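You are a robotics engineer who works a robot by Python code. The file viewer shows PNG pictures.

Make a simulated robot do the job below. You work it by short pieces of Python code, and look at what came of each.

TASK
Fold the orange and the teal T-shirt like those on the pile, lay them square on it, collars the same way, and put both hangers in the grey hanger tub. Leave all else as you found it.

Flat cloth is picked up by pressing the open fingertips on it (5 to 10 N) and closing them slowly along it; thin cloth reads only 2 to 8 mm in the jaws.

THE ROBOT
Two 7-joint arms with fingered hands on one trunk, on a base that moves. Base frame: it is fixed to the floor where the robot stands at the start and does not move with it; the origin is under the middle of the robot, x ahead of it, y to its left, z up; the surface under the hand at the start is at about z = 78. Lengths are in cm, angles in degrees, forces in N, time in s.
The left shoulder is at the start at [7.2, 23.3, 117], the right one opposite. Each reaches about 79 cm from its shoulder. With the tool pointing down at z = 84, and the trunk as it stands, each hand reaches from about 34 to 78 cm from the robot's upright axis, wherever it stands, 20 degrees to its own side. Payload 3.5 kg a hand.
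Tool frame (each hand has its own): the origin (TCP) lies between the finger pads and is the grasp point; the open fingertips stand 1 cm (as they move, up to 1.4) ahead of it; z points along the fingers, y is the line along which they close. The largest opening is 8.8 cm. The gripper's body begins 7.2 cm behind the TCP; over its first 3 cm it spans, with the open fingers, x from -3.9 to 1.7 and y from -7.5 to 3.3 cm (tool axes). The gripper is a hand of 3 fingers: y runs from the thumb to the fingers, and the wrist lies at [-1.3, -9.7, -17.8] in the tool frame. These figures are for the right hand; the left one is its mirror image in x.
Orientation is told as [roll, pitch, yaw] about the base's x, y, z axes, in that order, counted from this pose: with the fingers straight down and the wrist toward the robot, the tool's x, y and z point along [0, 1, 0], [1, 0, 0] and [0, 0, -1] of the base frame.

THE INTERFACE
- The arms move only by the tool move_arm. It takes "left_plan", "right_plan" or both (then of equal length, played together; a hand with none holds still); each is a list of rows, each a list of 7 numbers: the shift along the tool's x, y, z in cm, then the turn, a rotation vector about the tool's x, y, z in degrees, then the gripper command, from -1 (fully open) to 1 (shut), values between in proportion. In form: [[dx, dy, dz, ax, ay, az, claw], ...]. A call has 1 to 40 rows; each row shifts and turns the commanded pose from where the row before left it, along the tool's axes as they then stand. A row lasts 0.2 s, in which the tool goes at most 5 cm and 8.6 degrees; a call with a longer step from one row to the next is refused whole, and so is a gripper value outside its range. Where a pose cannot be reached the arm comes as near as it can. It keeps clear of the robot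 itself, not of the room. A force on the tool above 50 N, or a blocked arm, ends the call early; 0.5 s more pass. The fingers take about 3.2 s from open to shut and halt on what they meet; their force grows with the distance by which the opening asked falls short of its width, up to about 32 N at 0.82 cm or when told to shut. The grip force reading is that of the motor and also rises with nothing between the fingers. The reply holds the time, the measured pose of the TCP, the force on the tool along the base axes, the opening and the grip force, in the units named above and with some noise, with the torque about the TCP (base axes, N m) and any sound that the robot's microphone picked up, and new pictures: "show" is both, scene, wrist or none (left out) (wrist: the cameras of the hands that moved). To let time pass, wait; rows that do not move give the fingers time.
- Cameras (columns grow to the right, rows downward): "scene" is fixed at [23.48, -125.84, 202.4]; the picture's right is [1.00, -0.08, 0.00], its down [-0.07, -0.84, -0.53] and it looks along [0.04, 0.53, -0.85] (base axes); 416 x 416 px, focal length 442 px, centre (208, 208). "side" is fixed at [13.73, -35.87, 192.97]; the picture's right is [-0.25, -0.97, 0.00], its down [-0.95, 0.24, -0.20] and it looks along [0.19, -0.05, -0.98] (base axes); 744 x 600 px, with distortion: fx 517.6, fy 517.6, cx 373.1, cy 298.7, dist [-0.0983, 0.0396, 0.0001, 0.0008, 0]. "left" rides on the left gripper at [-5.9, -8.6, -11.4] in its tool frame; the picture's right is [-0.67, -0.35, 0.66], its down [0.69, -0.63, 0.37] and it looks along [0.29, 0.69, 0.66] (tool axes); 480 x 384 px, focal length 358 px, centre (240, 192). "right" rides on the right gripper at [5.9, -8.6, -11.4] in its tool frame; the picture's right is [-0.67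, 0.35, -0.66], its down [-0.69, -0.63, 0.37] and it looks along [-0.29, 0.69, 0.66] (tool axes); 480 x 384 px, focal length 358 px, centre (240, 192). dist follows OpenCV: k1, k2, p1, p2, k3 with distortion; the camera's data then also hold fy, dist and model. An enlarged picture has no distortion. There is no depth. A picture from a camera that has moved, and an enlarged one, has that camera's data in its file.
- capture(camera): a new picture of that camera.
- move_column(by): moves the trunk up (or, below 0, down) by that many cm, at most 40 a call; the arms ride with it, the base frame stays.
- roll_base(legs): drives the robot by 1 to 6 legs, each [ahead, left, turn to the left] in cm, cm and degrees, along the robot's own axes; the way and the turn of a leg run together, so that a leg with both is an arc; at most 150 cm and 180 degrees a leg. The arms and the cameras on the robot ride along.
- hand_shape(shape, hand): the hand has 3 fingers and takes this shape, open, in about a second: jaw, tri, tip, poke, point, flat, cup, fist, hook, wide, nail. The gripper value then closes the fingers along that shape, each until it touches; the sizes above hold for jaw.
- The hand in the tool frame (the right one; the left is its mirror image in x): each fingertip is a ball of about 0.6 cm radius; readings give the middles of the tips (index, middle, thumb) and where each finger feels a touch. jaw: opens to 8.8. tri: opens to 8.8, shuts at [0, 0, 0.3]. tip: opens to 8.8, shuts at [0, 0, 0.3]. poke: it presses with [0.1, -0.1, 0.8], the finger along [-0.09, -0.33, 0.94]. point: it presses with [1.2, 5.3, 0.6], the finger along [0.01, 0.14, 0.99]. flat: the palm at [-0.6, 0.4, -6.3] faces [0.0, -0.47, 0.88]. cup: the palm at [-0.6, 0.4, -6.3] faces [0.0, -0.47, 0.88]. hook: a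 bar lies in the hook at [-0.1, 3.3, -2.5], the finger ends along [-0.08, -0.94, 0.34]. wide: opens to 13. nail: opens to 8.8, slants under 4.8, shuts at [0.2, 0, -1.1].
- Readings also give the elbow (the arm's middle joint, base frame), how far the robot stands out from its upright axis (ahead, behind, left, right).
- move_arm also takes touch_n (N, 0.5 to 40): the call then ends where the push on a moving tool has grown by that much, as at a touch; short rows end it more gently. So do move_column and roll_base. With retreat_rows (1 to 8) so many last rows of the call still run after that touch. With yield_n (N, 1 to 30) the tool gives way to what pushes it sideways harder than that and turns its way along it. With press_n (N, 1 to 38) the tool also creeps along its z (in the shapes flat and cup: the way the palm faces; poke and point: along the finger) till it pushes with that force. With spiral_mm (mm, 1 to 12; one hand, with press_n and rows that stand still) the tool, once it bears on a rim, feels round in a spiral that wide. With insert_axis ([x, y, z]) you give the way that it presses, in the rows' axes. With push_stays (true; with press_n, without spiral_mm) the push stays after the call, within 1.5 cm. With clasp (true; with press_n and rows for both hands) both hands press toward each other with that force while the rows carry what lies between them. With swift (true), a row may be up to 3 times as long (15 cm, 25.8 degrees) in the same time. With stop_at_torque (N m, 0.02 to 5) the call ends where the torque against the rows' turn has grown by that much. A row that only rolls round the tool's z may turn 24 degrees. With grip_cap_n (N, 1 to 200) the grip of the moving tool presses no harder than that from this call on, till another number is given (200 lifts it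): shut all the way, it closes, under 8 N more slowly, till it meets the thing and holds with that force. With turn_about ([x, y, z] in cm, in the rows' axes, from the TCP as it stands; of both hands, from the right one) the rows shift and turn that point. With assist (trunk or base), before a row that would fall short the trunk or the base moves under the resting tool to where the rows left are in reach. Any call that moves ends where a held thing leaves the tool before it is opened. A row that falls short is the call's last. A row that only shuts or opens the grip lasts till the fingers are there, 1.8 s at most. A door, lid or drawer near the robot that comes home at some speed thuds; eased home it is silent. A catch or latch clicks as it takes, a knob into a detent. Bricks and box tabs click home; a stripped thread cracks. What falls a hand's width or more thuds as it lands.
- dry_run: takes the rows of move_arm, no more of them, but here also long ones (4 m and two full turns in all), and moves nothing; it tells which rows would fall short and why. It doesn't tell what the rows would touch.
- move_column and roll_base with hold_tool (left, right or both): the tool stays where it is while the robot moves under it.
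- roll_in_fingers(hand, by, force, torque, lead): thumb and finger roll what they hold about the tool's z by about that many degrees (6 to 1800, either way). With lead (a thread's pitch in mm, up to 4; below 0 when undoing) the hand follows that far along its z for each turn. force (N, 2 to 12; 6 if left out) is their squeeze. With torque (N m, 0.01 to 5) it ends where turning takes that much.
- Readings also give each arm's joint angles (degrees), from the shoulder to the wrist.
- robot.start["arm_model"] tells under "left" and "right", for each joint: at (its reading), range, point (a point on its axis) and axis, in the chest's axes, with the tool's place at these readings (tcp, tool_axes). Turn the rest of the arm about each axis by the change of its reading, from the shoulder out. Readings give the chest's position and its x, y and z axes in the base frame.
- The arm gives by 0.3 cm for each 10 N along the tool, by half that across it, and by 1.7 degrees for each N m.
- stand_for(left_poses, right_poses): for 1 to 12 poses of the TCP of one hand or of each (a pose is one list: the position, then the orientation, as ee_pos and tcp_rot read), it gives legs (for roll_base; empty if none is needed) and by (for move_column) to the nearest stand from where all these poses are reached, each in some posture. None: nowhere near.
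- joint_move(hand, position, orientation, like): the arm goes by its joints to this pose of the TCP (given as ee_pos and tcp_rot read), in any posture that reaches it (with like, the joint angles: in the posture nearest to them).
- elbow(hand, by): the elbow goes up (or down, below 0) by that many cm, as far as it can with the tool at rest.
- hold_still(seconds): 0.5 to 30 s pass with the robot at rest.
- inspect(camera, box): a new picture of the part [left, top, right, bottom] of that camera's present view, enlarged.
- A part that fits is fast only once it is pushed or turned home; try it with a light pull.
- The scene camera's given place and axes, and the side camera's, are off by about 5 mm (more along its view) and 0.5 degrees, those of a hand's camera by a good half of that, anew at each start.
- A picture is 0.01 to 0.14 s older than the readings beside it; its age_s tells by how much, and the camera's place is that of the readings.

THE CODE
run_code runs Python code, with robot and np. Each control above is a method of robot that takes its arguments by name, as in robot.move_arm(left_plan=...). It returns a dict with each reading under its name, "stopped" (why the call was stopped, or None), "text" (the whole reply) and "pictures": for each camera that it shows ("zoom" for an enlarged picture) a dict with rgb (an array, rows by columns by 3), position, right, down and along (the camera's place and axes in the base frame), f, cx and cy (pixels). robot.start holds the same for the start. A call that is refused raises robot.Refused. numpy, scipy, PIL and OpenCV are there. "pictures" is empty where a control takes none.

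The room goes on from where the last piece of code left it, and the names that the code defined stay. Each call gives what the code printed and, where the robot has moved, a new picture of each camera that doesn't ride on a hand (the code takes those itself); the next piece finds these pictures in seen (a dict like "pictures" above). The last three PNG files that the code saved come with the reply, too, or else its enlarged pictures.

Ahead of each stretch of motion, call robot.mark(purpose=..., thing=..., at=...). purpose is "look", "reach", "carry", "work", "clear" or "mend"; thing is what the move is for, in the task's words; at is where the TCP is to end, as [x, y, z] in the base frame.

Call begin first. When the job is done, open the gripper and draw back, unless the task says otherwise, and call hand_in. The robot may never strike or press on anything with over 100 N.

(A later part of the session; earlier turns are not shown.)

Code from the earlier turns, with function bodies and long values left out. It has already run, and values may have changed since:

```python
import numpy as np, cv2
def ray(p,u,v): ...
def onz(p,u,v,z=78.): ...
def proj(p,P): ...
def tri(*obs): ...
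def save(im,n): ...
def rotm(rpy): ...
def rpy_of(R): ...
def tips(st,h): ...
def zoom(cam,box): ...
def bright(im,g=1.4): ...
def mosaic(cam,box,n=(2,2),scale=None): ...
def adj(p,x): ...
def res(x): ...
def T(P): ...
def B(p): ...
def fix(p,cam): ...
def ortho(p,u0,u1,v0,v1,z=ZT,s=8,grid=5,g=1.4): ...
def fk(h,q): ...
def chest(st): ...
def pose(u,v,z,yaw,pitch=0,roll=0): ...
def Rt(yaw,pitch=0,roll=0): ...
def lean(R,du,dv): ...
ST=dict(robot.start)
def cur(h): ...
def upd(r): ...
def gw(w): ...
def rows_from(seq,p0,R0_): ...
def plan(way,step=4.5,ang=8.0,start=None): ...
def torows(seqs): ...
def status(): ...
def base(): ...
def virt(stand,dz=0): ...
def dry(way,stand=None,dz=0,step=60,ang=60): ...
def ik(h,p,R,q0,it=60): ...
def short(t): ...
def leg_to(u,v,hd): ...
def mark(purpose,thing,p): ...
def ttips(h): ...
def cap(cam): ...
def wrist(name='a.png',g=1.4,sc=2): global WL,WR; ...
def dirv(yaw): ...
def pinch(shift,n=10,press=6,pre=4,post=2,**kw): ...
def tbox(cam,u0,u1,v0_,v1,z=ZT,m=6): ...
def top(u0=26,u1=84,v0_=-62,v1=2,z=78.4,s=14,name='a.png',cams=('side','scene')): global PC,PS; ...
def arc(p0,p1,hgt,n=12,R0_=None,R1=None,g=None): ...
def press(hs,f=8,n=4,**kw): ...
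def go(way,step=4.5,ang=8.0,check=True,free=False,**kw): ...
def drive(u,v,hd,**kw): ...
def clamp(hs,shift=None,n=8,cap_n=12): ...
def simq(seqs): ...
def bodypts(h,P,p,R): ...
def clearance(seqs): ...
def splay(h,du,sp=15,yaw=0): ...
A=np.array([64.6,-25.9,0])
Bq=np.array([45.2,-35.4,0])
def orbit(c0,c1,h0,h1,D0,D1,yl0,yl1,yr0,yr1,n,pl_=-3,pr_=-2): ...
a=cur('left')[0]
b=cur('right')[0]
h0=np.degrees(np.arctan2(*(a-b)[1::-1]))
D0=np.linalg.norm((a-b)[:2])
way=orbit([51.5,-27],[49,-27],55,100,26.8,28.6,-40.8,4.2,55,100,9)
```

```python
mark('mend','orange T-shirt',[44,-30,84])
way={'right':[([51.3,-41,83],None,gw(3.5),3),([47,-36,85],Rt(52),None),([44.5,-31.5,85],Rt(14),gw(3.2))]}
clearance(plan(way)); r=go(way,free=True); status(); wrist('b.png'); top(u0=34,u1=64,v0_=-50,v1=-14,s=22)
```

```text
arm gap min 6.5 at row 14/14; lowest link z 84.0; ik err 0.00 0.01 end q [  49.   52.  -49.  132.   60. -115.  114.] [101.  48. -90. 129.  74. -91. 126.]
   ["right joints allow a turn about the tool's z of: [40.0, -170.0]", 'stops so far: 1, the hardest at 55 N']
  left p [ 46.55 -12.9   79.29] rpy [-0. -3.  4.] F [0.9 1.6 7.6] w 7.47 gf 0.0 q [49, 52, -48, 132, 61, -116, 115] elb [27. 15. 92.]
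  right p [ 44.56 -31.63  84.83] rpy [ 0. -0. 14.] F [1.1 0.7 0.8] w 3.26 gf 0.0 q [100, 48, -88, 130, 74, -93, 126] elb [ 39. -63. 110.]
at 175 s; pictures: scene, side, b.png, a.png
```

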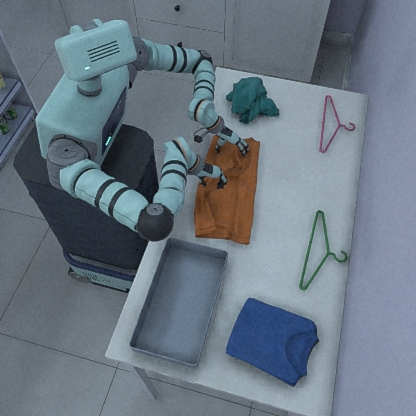

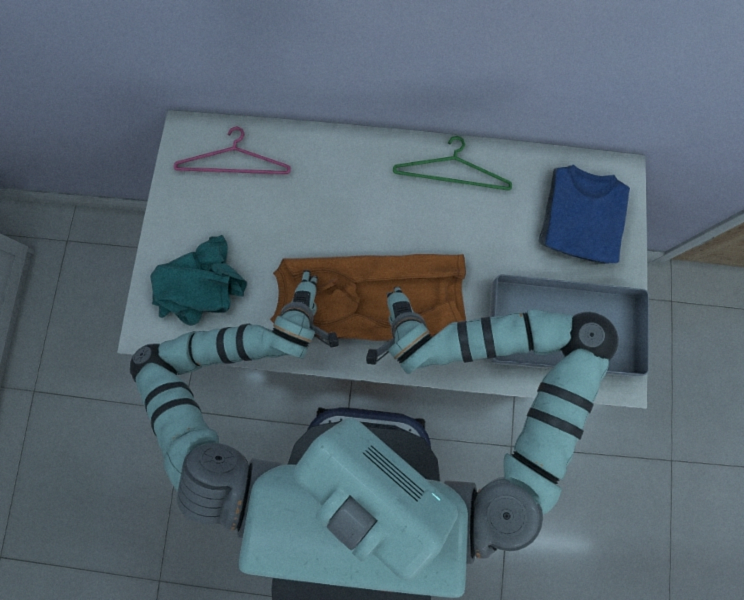

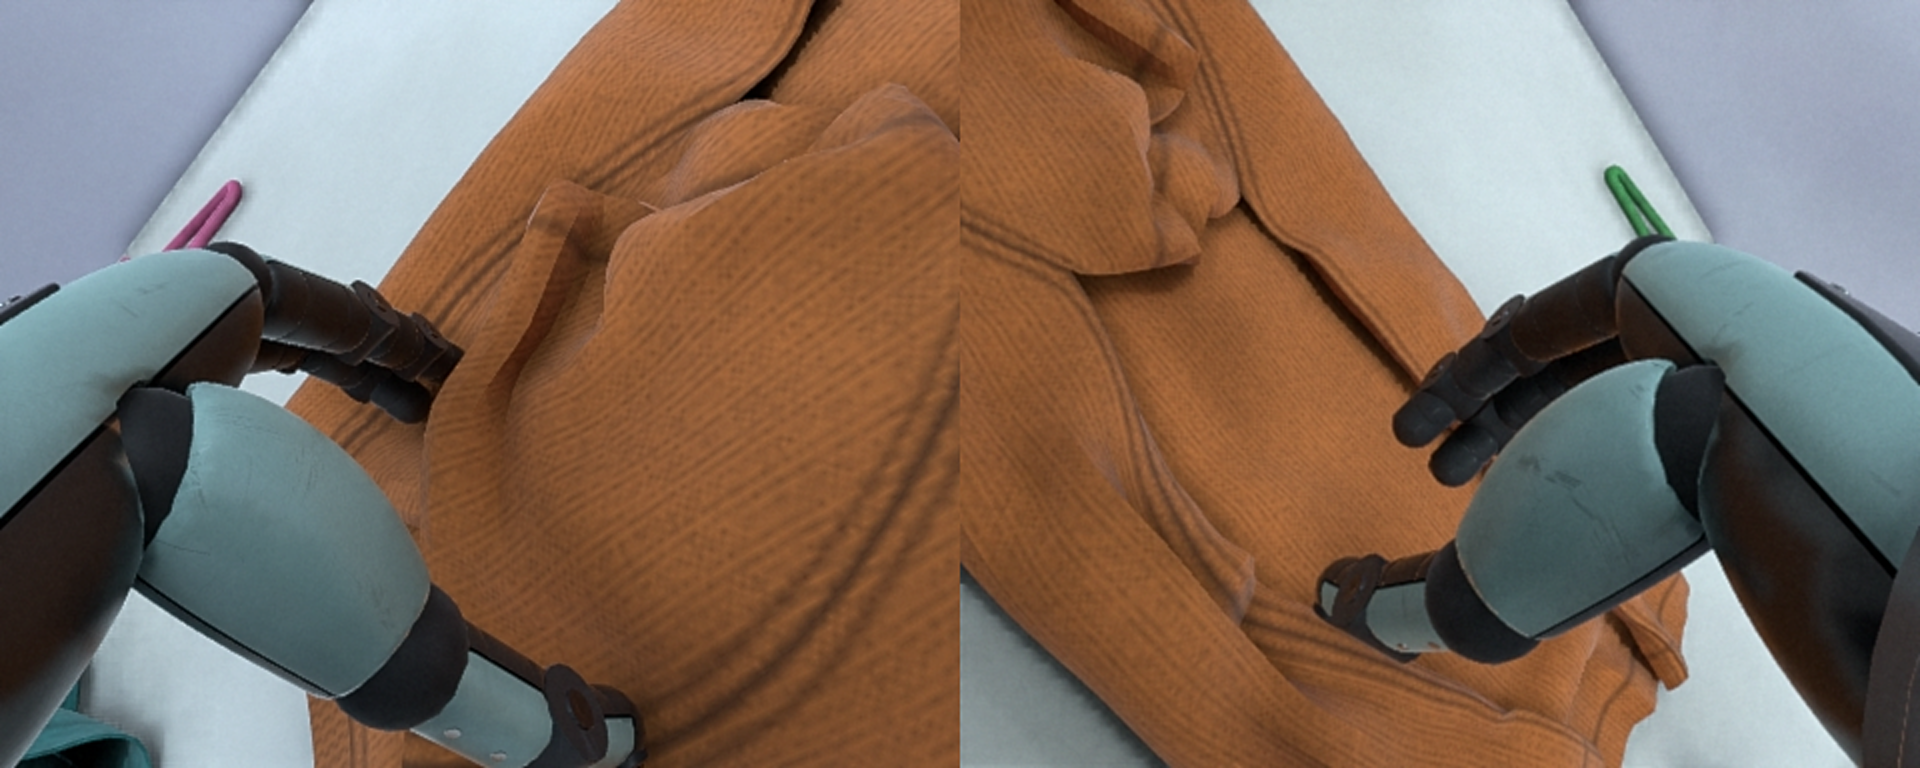

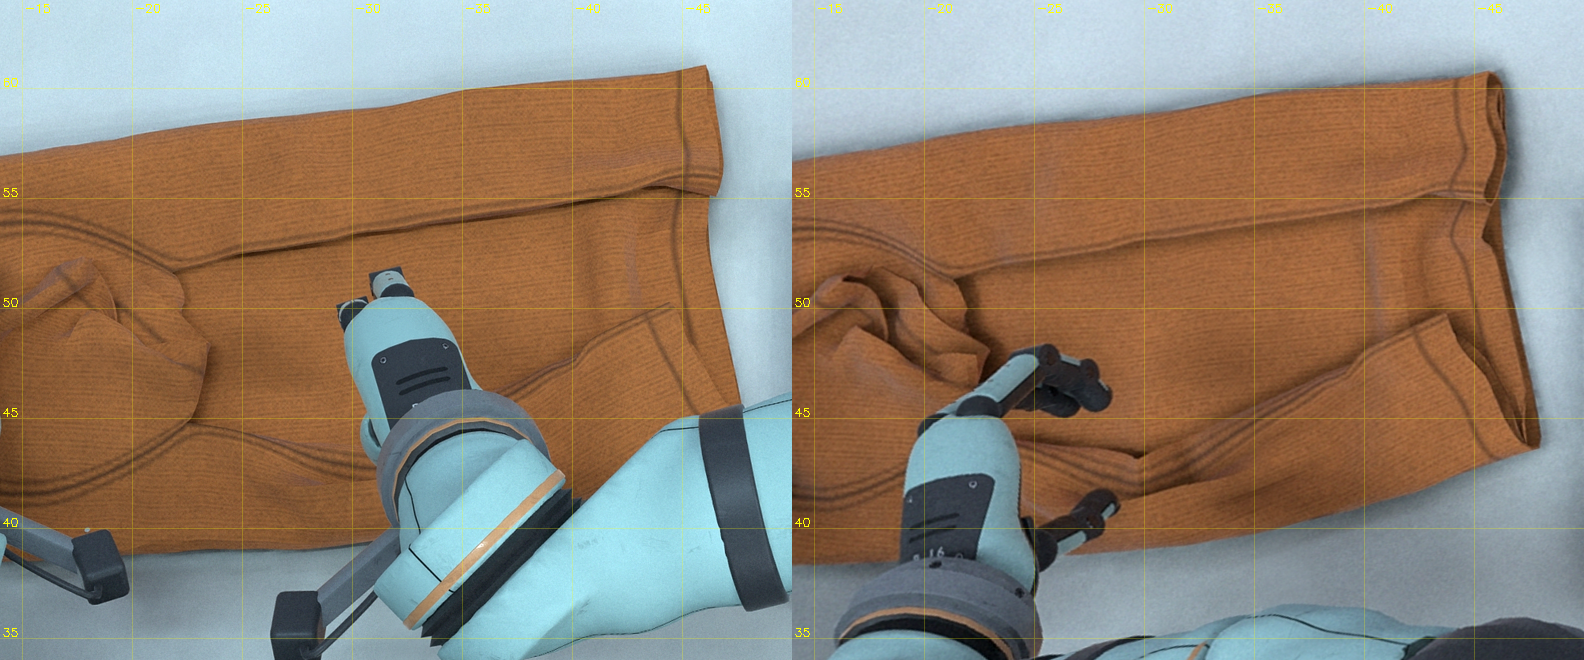

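```python
mark('mend','orange T-shirt',[47,-31,80])
r=go({'right':[([43.7,-31.3,82],Rt(10),gw(2.0),3),([43.7,-31.3,79.35],None,None,3)]})
r=clamp(['right'],{'right':-0.5},n=6); status()
try:
    r=go({'right':[([44.5,-31.2,80.4],None,None,2),([47.3,-30.9,80.0],None,None,4)]})
except RuntimeError as e: print(e)
status(); wrist('b.png'); top(u0=34,u1=64,v0_=-50,v1=-14,s=22)
```

```text
["right joints allow a turn about the tool's z of: [30.0, -60.0]", 'stops so far: 1, the hardest at 55 N']
   ["right joints allow a turn about the tool's z of: [20.0, -60.0]", 'stops so far: 1, the hardest at 55 N']
  left p [ 46.55 -12.89  79.27] rpy [-0. -3.  4.] F [0.5 1.3 7.9] w 7.44 gf 0.0 q [49, 52, -48, 132, 61, -116, 115] elb [27. 15. 92.]
  right p [ 43.14 -31.41  79.32] rpy [ 0.  0. 10.] F [-1.6  1.7 -0.7] w 0.0 gf 12.2 q [95, 42, -94, 128, 67, -97, 136] elb [ 39. -61. 106.]
   ["right joints allow a turn about the tool's z of: [40.0, -50.0]", 'stops so far: 1, the hardest at 55 N']
  left p [ 46.54 -12.88  79.27] rpy [-0. -3.  4.] F [0.2 1.6 7.6] w 7.4 gf 0.2 q [49, 52, -48, 133, 61, -116, 115] elb [27. 15. 92.]
  right p [ 47.32 -30.88  80.05] rpy [ 0.  0. 10.] F [-0.9  1.5 -1.4] w 0.0 gf 3.3 q [95, 43, -91, 120, 67, -90, 126] elb [ 39. -61. 107.]
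at 183 s; pictures: scene, side, b.png, a.png
```

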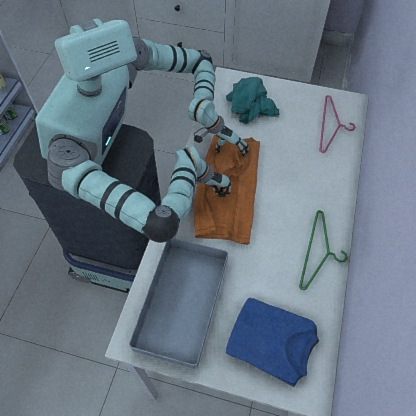

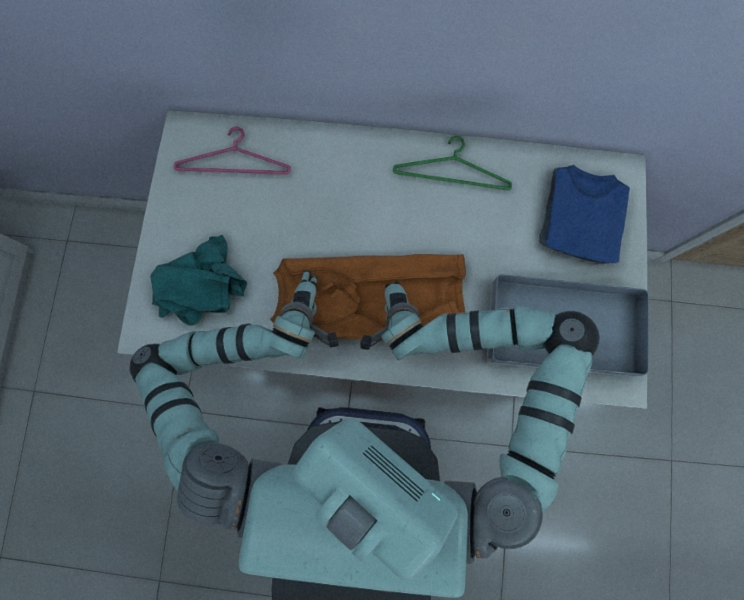

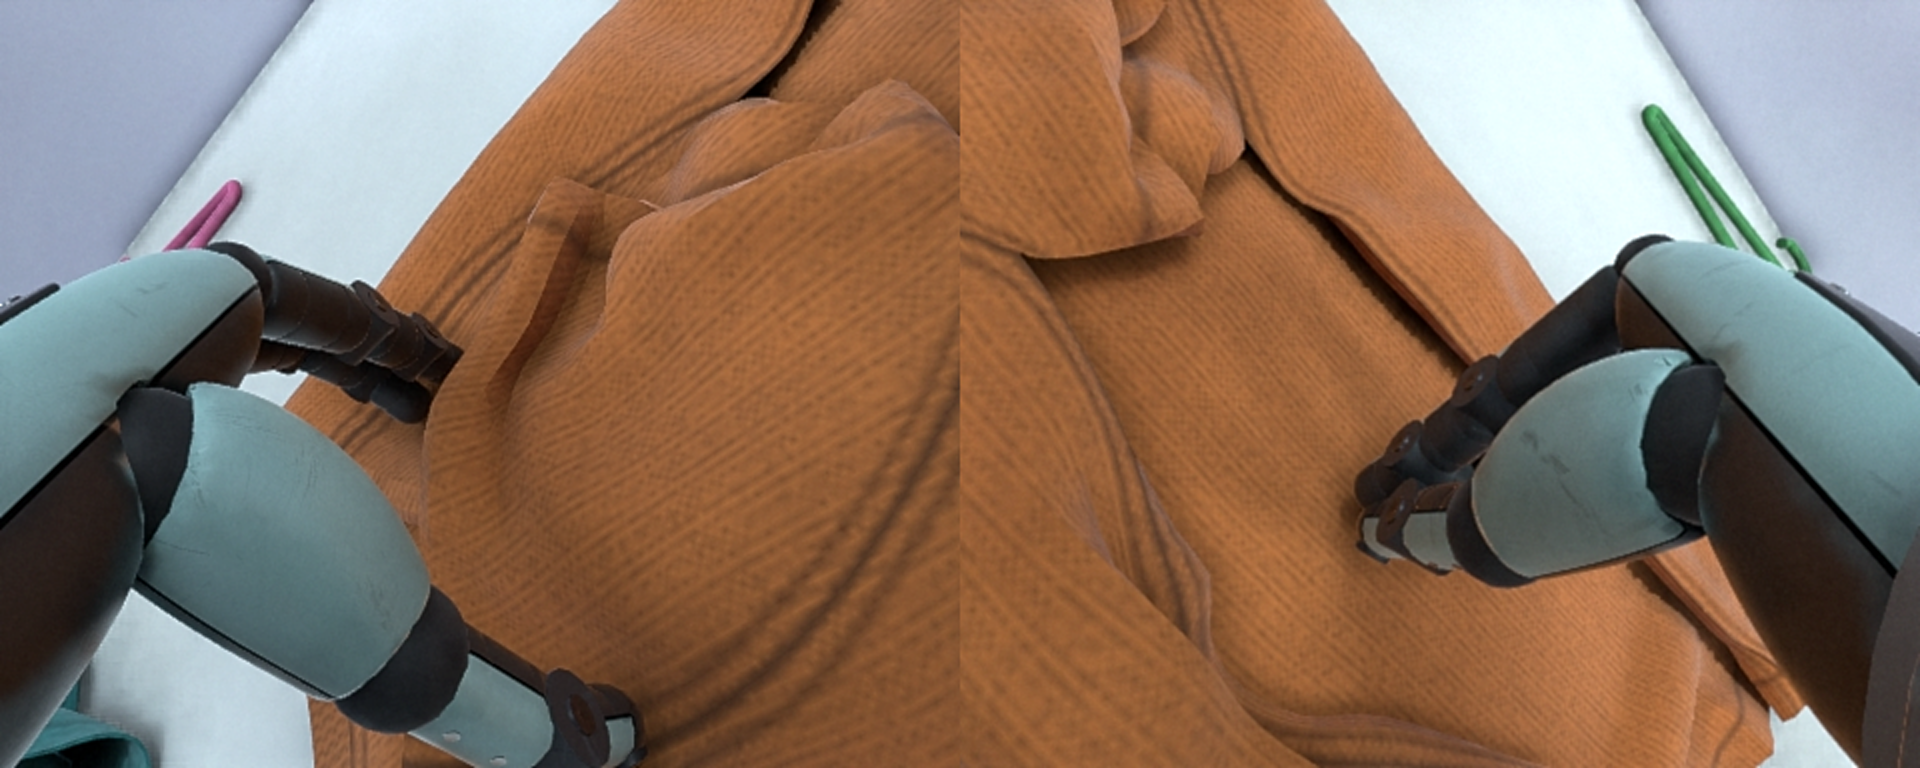

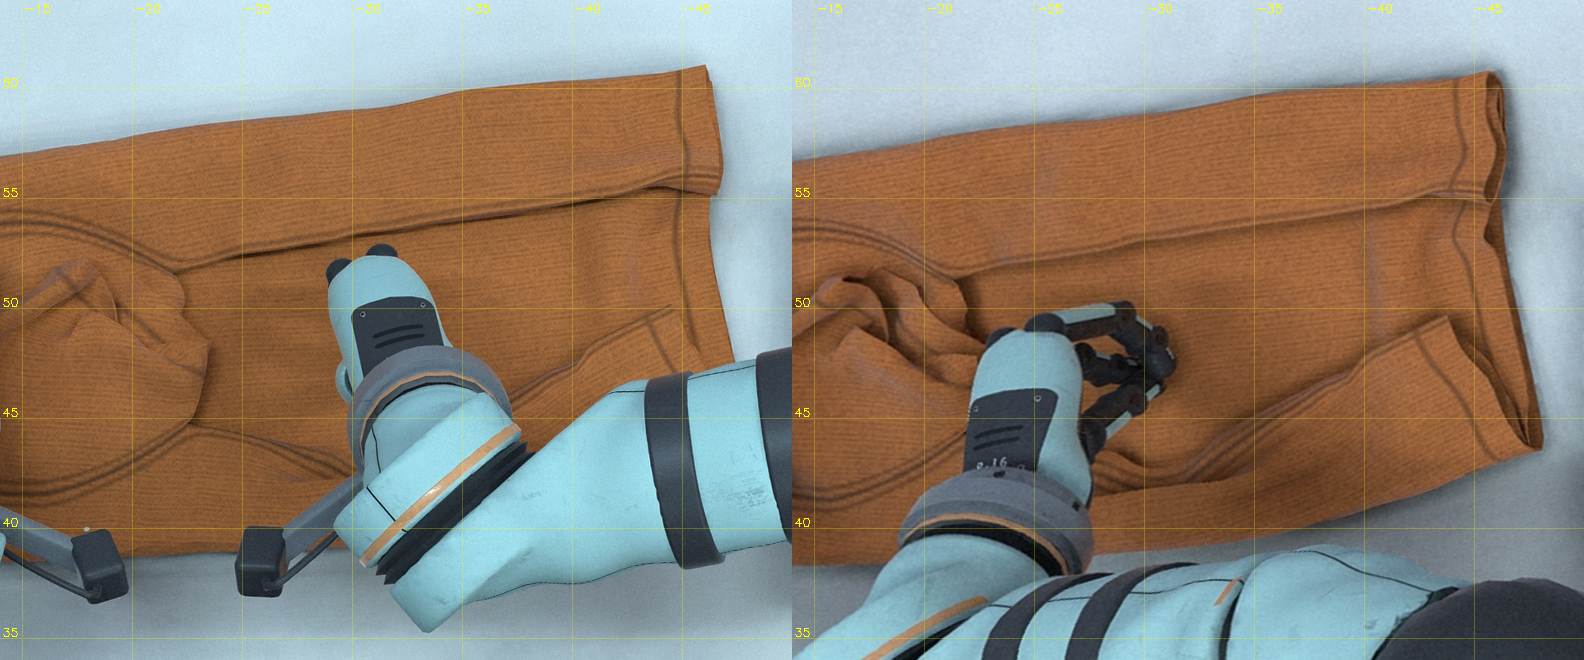

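```python
mark('mend','orange T-shirt',[45.5,-31,80])
r=go({'right':[([45,-31,83],None,gw(3.4),4),([42.1,-31.2,82.3],None,None,2),([42.1,-31.2,79.55],None,None,3)]},free=True)
r=clamp(['right'],{'right':0.6},n=8,cap_n=14); status()
if ST['right_grip_width']>0.25:
    r=go({'right':[([43.2,-31.1,80.5],None,None,2),([45.4,-30.9,80.1],None,None,3)]})
status(); wrist('b.png'); top(u0=34,u1=64,v0_=-50,v1=-14,s=22)
```

```text
["right joints allow a turn about the tool's z of: [20.0, -60.0]", 'stops so far: 1, the hardest at 55 N']
   ["right joints allow a turn about the tool's z of: [20.0, -60.0]", 'stops so far: 1, the hardest at 55 N']
  left p [ 46.53 -12.86  79.25] rpy [-0. -3.  4.] F [-0.   1.8  7.5] w 7.36 gf 0.1 q [49, 52, -48, 132, 61, -116, 115] elb [27. 15. 92.]
  right p [ 42.68 -31.01  79.57] rpy [ 0.  0. 10.] F [-1.9  0.4  2. ] w 0.81 gf 14.8 q [96, 42, -94, 128, 68, -98, 138] elb [ 39. -60. 107.]
   ["right joints allow a turn about the tool's z of: [30.0, -60.0]", 'stops so far: 1, the hardest at 55 N']
  left p [ 46.54 -12.86  79.25] rpy [-0. -3.  4.] F [-0.2  1.9  7.7] w 7.36 gf 0.1 q [49, 52, -48, 132, 61, -116, 115] elb [27. 15. 92.]
  right p [ 45.43 -30.92  80.12] rpy [-0.  0. 10.] F [-1.5  1.9  0.2] w 0.59 gf 14.3 q [96, 43, -92, 124, 68, -93, 131] elb [ 39. -61. 107.]
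at 192 s; pictures: scene, side, b.png, a.png
```

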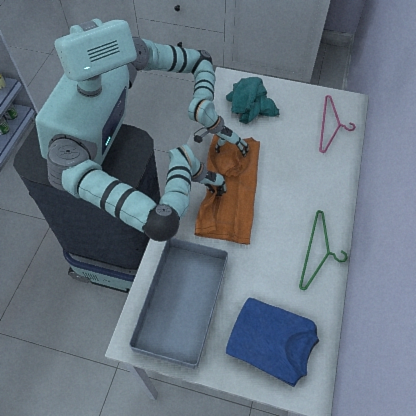

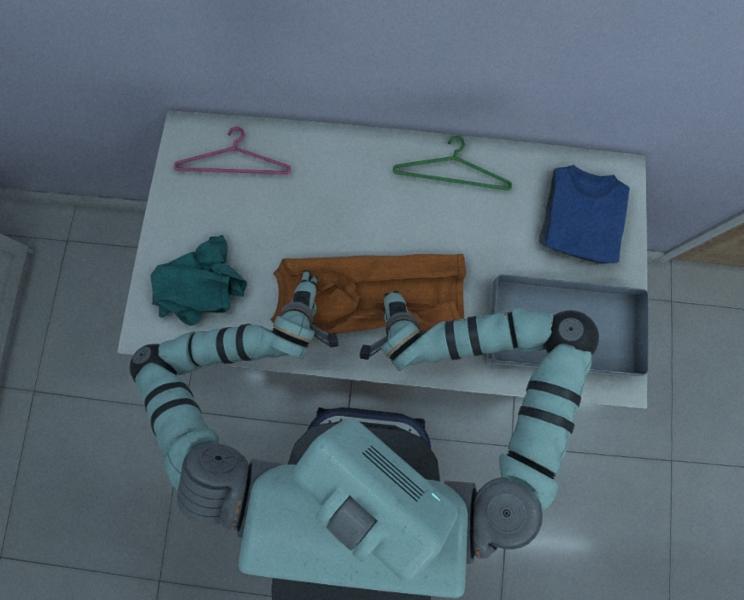

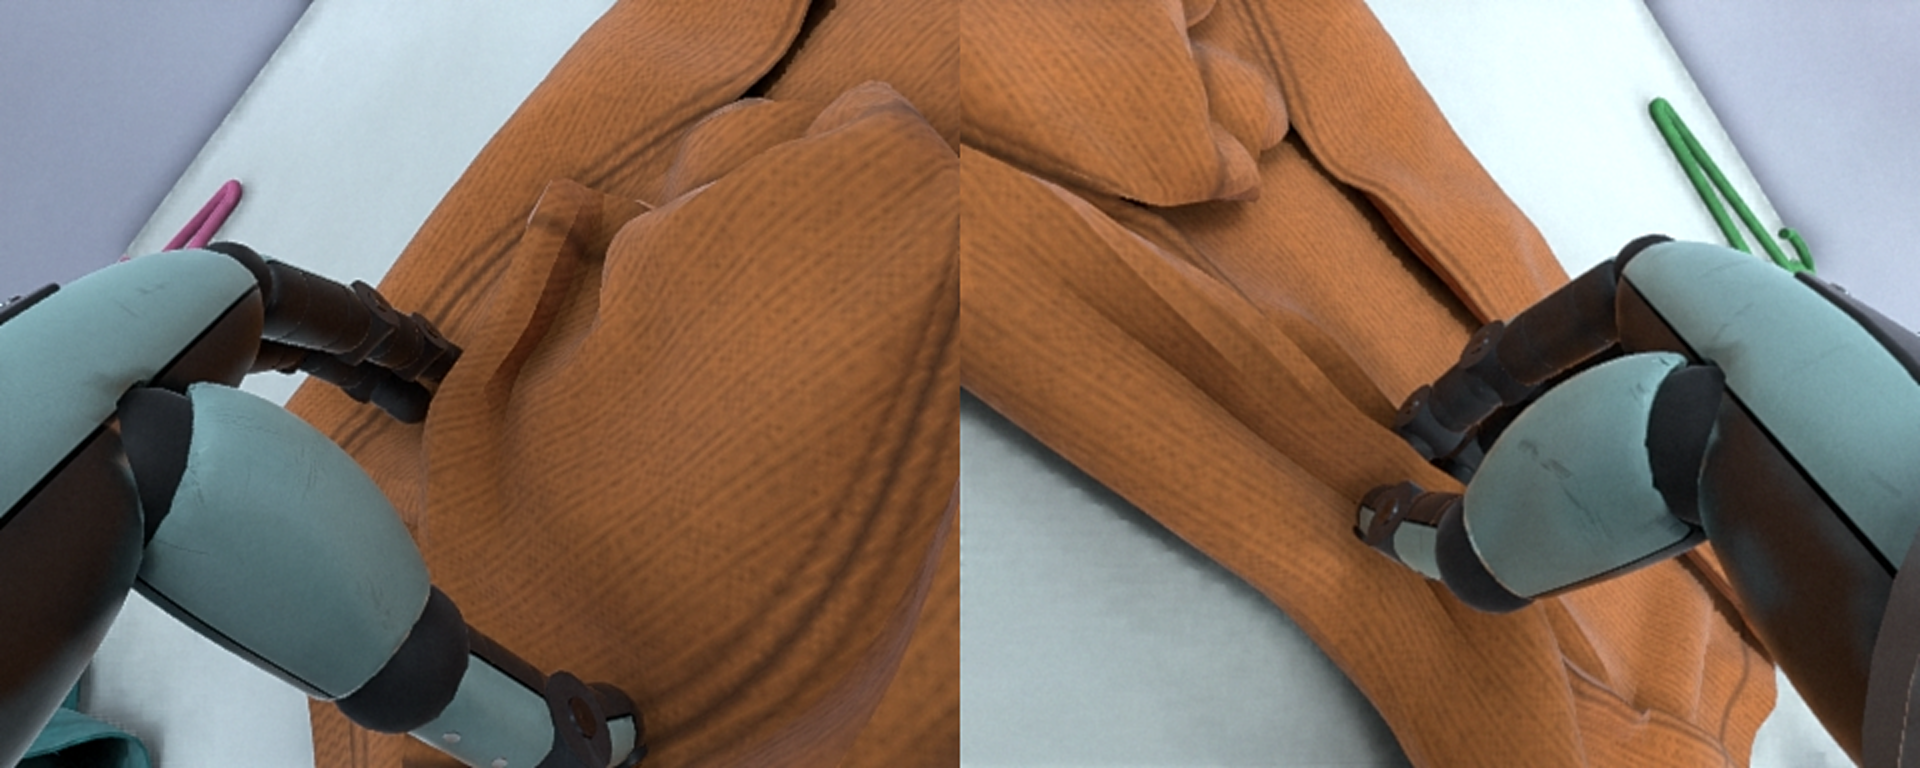

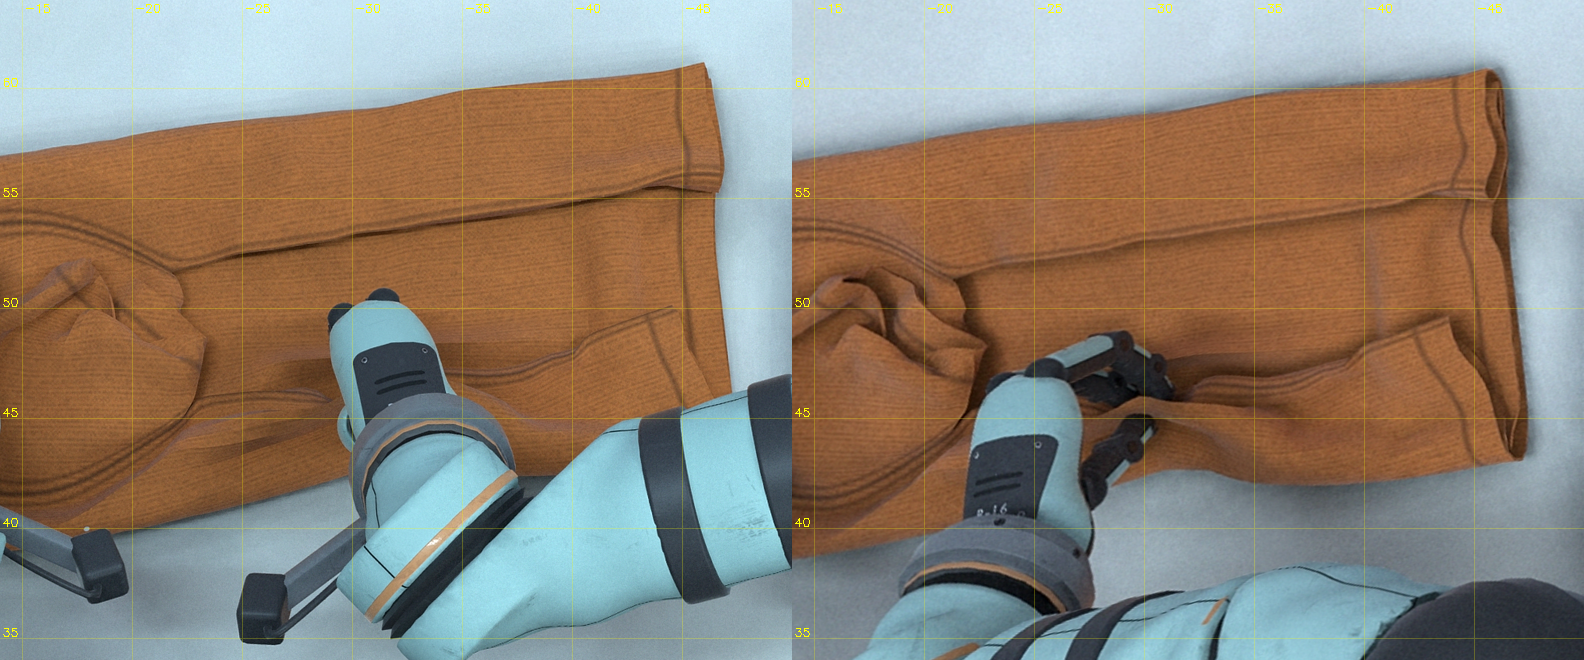

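```python
mark('reach','orange T-shirt',[51.5,-41.3,79.5])
r=go({'right':[([45.3,-30.9,80.3],None,gw(2.6),4),([46,-32,84],None,gw(4),2)],'left':[([46.5,-12.9,81],None,-1,4),([46.8,-13.3,84],Rt(-8,-3),-1,2)]},free=True)
way={'right':[([51.5,-41.3,84],Rt(7,-2),-1),([51.5,-41.3,79.6],None,None,3)],'left':[([48.25,-15.4,84.5],Rt(-80,-4.5),-1),([48.25,-15.4,79.8],Rt(-83,-4.5),None,3)]}
clearance(plan(way)); r=go(way,free=True); r=press(['left','right'],5,5); status(); top(v0_=-58,v1=6)
way=orbit([49.9,-28.35],[50.6,-28],97.2,180,26.1,26.5,-83,0,7,90,14,-4.5,-2); clearance(plan(way)); print(short(robot.dry_run(**torows(plan(way)))['text']))
```

```text
["left joints allow a turn about the tool's z of: [310.0, -30.0]", "right joints allow a turn about the tool's z of: [40.0, -170.0]", 'stops so far: 1, the hardest at 55 N']
arm gap min 7.3 at row 1/13; lowest link z 84.3; ik err 0.00 0.02 end q [ 52.  56. -41. 107. 111. -72. -17.] [ 89.  61. -90. 121.  58. -77. 113.]
   ["left joints allow a turn about the tool's z of: [230.0, -120.0]", "right joints allow a turn about the tool's z of: [40.0, -40.0]", 'stops so far: 1, the hardest at 55 N']
  left p [ 48.26 -15.47  79.44] rpy [ -0.  -5. -83.] F [-1.4 -0.1  2.3] w 8.4 gf 0.1 q [51, 56, -40, 107, 111, -73, -17] elb [28. 16. 95.]
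  right p [ 51.51 -41.36  79.29] rpy [ 0. -2.  7.] F [-0.7  0.2  2.8] w 8.32 gf 0.1 q [88, 61, -90, 122, 58, -77, 113] elb [ 34. -70. 107.]
arm gap min 14.9 at row 14/14; lowest link z 73.7; ik err 0.00 0.02 end q [  36.    9.  -53.  130.   50. -156.  122.] [ 90.  22. -74.  37. 141. -72. -49.]
every row is in reach
at 199 s; pictures: scene, side, a.png
```

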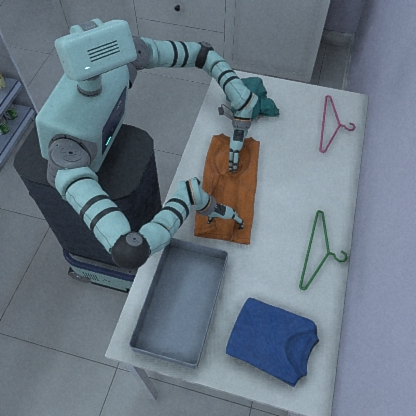

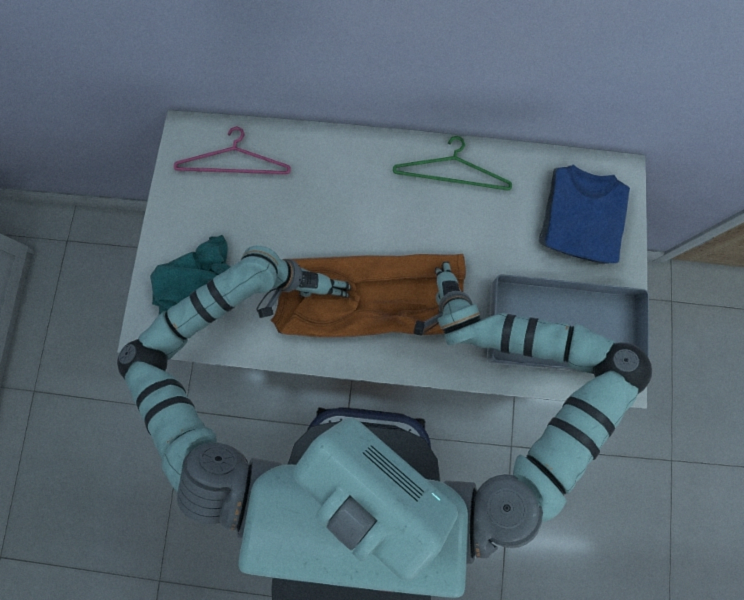

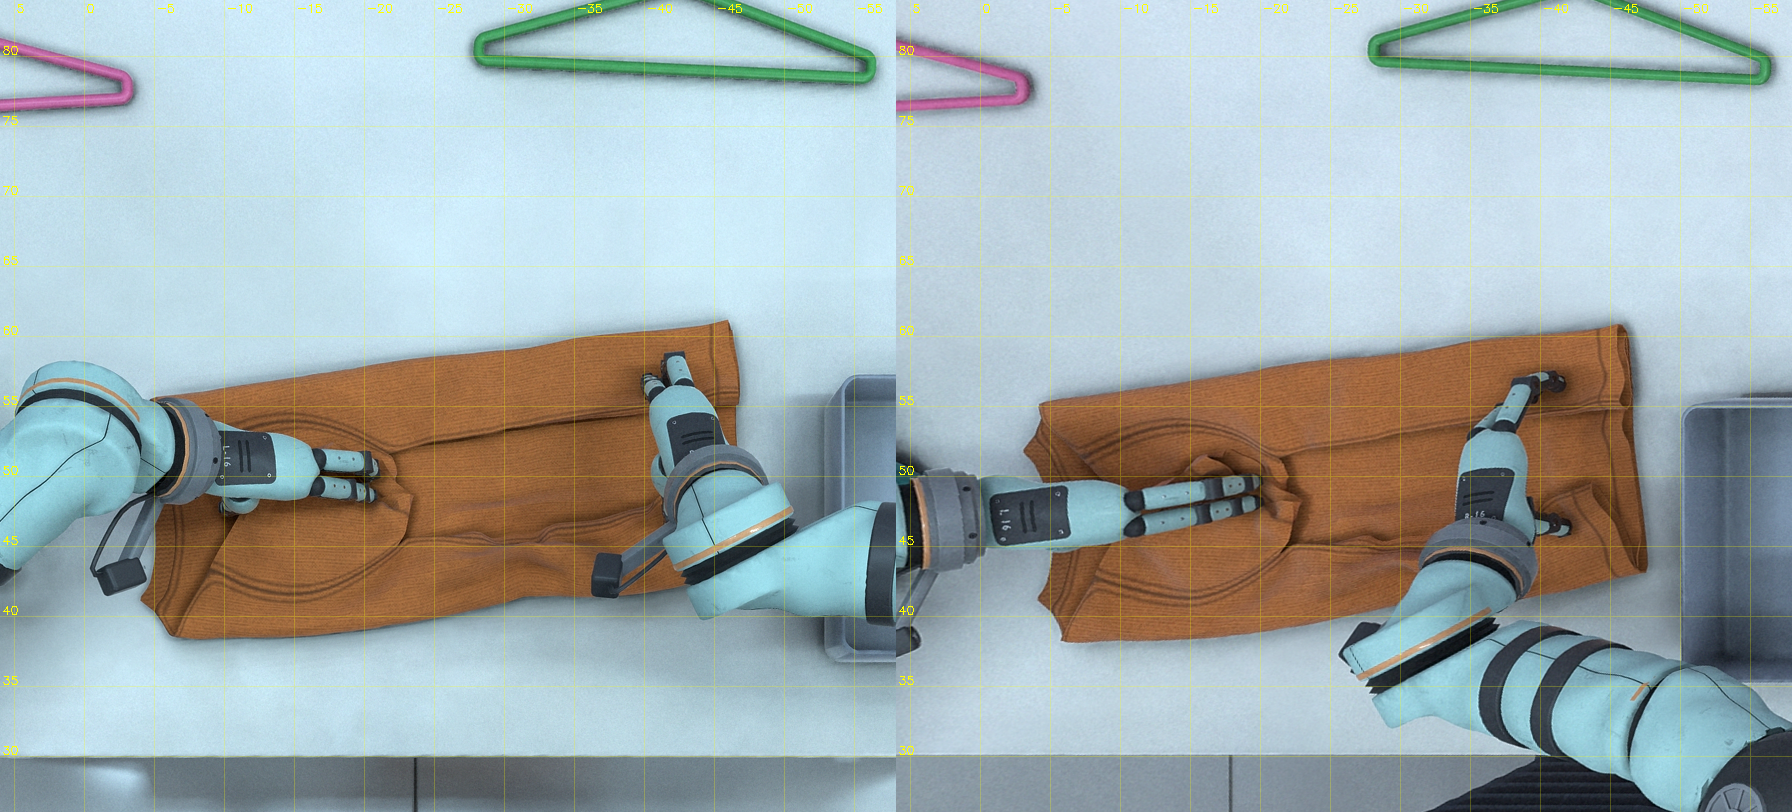

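```python
mark('work','orange T-shirt',[37.3,-28,79.3])
r=upd(robot.elbow(hand='left',by=13)); print(r['stopped']); status()
way=orbit([49.9,-28.35],[50.6,-28],97.2,180,26.1,26.5,-83,0,7,90,14,-4.5,-2); clearance(plan(way))
r=go({h:w[:8] for h,w in way.items()},press_n=5); status()
assert T(ST['left_elbow'])[2]>92
rest={h:w[8:] for h,w in way.items()}
for h in rest:
    z=cur(h)[0][2]; rest[h]=[([p[0],p[1],z],R,g) for p,R,g in rest[h]]
r=go(rest,press_n=5); status(); top(u0=18,u1=76,v0_=-50,v1=-6)
```

```text
None
  left p [ 48.28 -15.48  79.47] rpy [ -0.  -5. -83.] F [-1.7  0.8  0.7] w 8.4 gf 0.1 q [84, 69, -86, 108, 125, -39, -36] elb [ 31.  17. 108.]
  right p [ 51.5  -41.37  79.28] rpy [ 0. -2.  7.] F [-1.2  0.1  1.9] w 8.14 gf 0.1 q [88, 61, -90, 122, 57, -77, 113] elb [ 34. -70. 107.]
arm gap min 14.8 at row 14/14; lowest link z 84.0; ik err 0.01 0.02 end q [  74.   27.  -80.  131.   83. -148.  167.] [ 90.  22. -74.  37. 141. -72. -50.]
   ["left joints allow a turn about the tool's z of: [40.0, -50.0]", "right joints allow a turn about the tool's z of: [0.0, -70.0]", 'stops so far: 1, the hardest at 55 N']
  left p [ 39.5  -20.52  79.28] rpy [  0.  -5. -36.] F [1.2 2.  7.2] w 8.47 gf 0.1 q [72, 61, -80, 141, 47, -78, 95] elb [ 32.  15. 101.]
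  right p [ 61.12 -35.82  79.2 ] rpy [-0. -2. 54.] F [-1.4  0.1  5.4] w 7.77 gf 0.1 q [94, 50, -94, 84, 102, -33, 8] elb [ 38. -65. 108.]
   ["left joints allow a turn about the tool's z of: [350.0, 0.0]", "right joints allow a turn about the tool's z of: [40.0, 0.0]", 'stops so far: 1, the hardest at 55 N']
  left p [ 37.38 -27.97  79.29] rpy [-0. -5.  0.] F [-0.   2.1  4.6] w 7.84 gf 0.1 q [71, 27, -78, 132, 83, -151, 167] elb [36. -0. 93.]
  right p [ 63.87 -27.9   79.16] rpy [ 0. -2. 90.] F [-0.5 -1.6  3.4] w 7.77 gf 0.0 q [90, 22, -70, 38, 138, -73, -48] elb [ 40. -52. 102.]
at 206 s; pictures: scene, side, a.png
```

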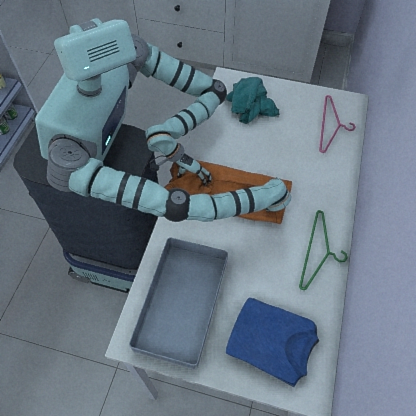

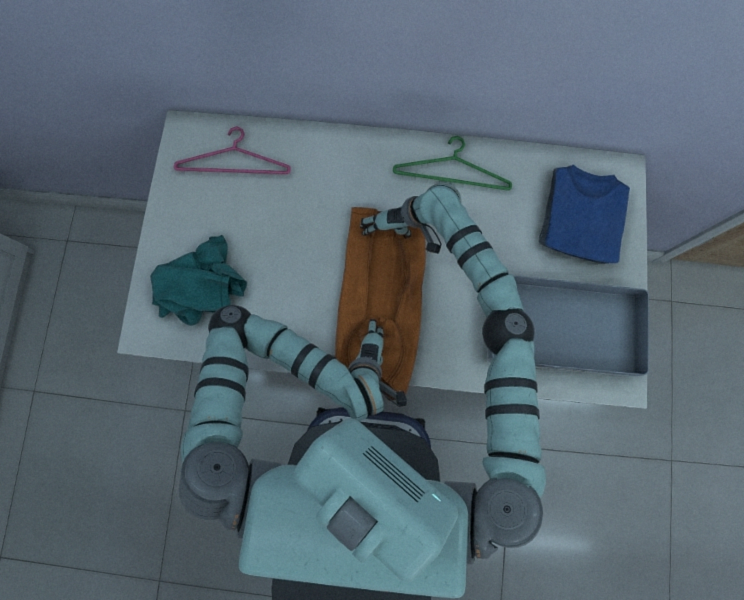

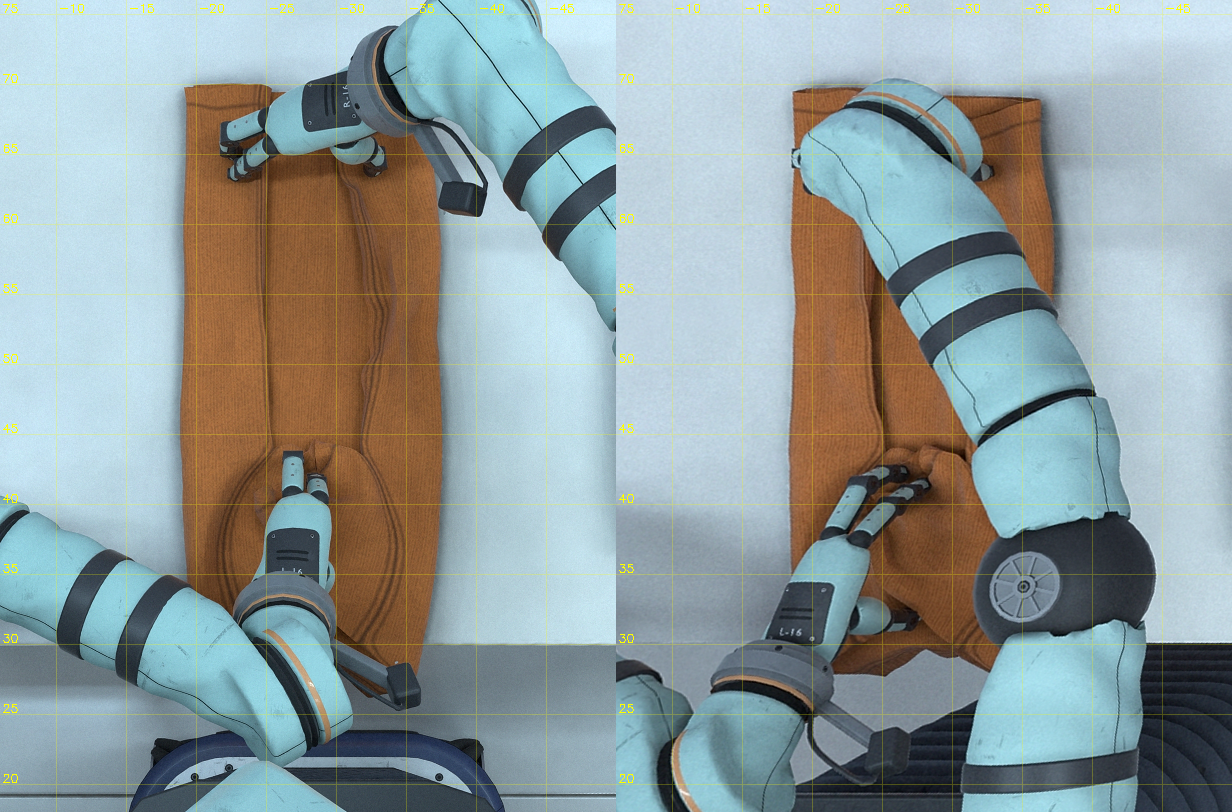

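```python
mark('reach','orange T-shirt',[68.2,-21.7,79.2])
g=gw(3.3)
way={'left':[([37.6,-27.8,84],Rt(-8,-3),-1,3),([45,-18,87],Rt(-20),gw(6)),([60,-17,87],Rt(-22),g),([68.2,-21.6,82.5],Rt(-22),None)],
     'right':[([63.8,-28.2,83.5],Rt(84),-1,3),([63,-35,85],Rt(58),gw(6)),([66,-37,85],Rt(32),g),([67.6,-33.9,82.5],Rt(22),None)]}
clearance(plan(way)); r=go(way,free=True); status(); wrist('b.png'); top(u0=18,u1=76,v0_=-50,v1=-6)
z=zoom('scene',tbox('scene',22,40,-38,-18,z=77,m=2)); save(cv2.resize(bright(z['rgb'],1.5),None,fx=2,fy=2,interpolation=cv2.INTER_CUBIC),'c.png'); ZC=fix(z,'scene')
```

```text
arm gap min 3.4 at row 14/14; lowest link z 85.3; ik err 0.01 0.00 end q [ 73.  28. -41.  69.  66. -80.  45.] [ 105.   38. -103.   71.   89.  -42.   58.]
   ["left joints allow a turn about the tool's z of: [60.0, -80.0]", "right joints allow a turn about the tool's z of: [80.0, -60.0]", 'stops so far: 1, the hardest at 55 N']
  left p [ 68.19 -21.61  82.25] rpy [  0.   0. -22.] F [-1.3  1.2 -0.2] w 3.33 gf 0.1 q [75, 31, -46, 71, 69, -78, 48] elb [38.  2. 97.]
  right p [ 67.53 -33.95  82.43] rpy [ 0.  0. 22.] F [ 1.  -0.1  0.1] w 3.26 gf 0.0 q [106, 39, -103, 73, 88, -42, 59] elb [ 40. -58. 111.]
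at 209 s; pictures: scene, side, b.png, a.png, c.png
```

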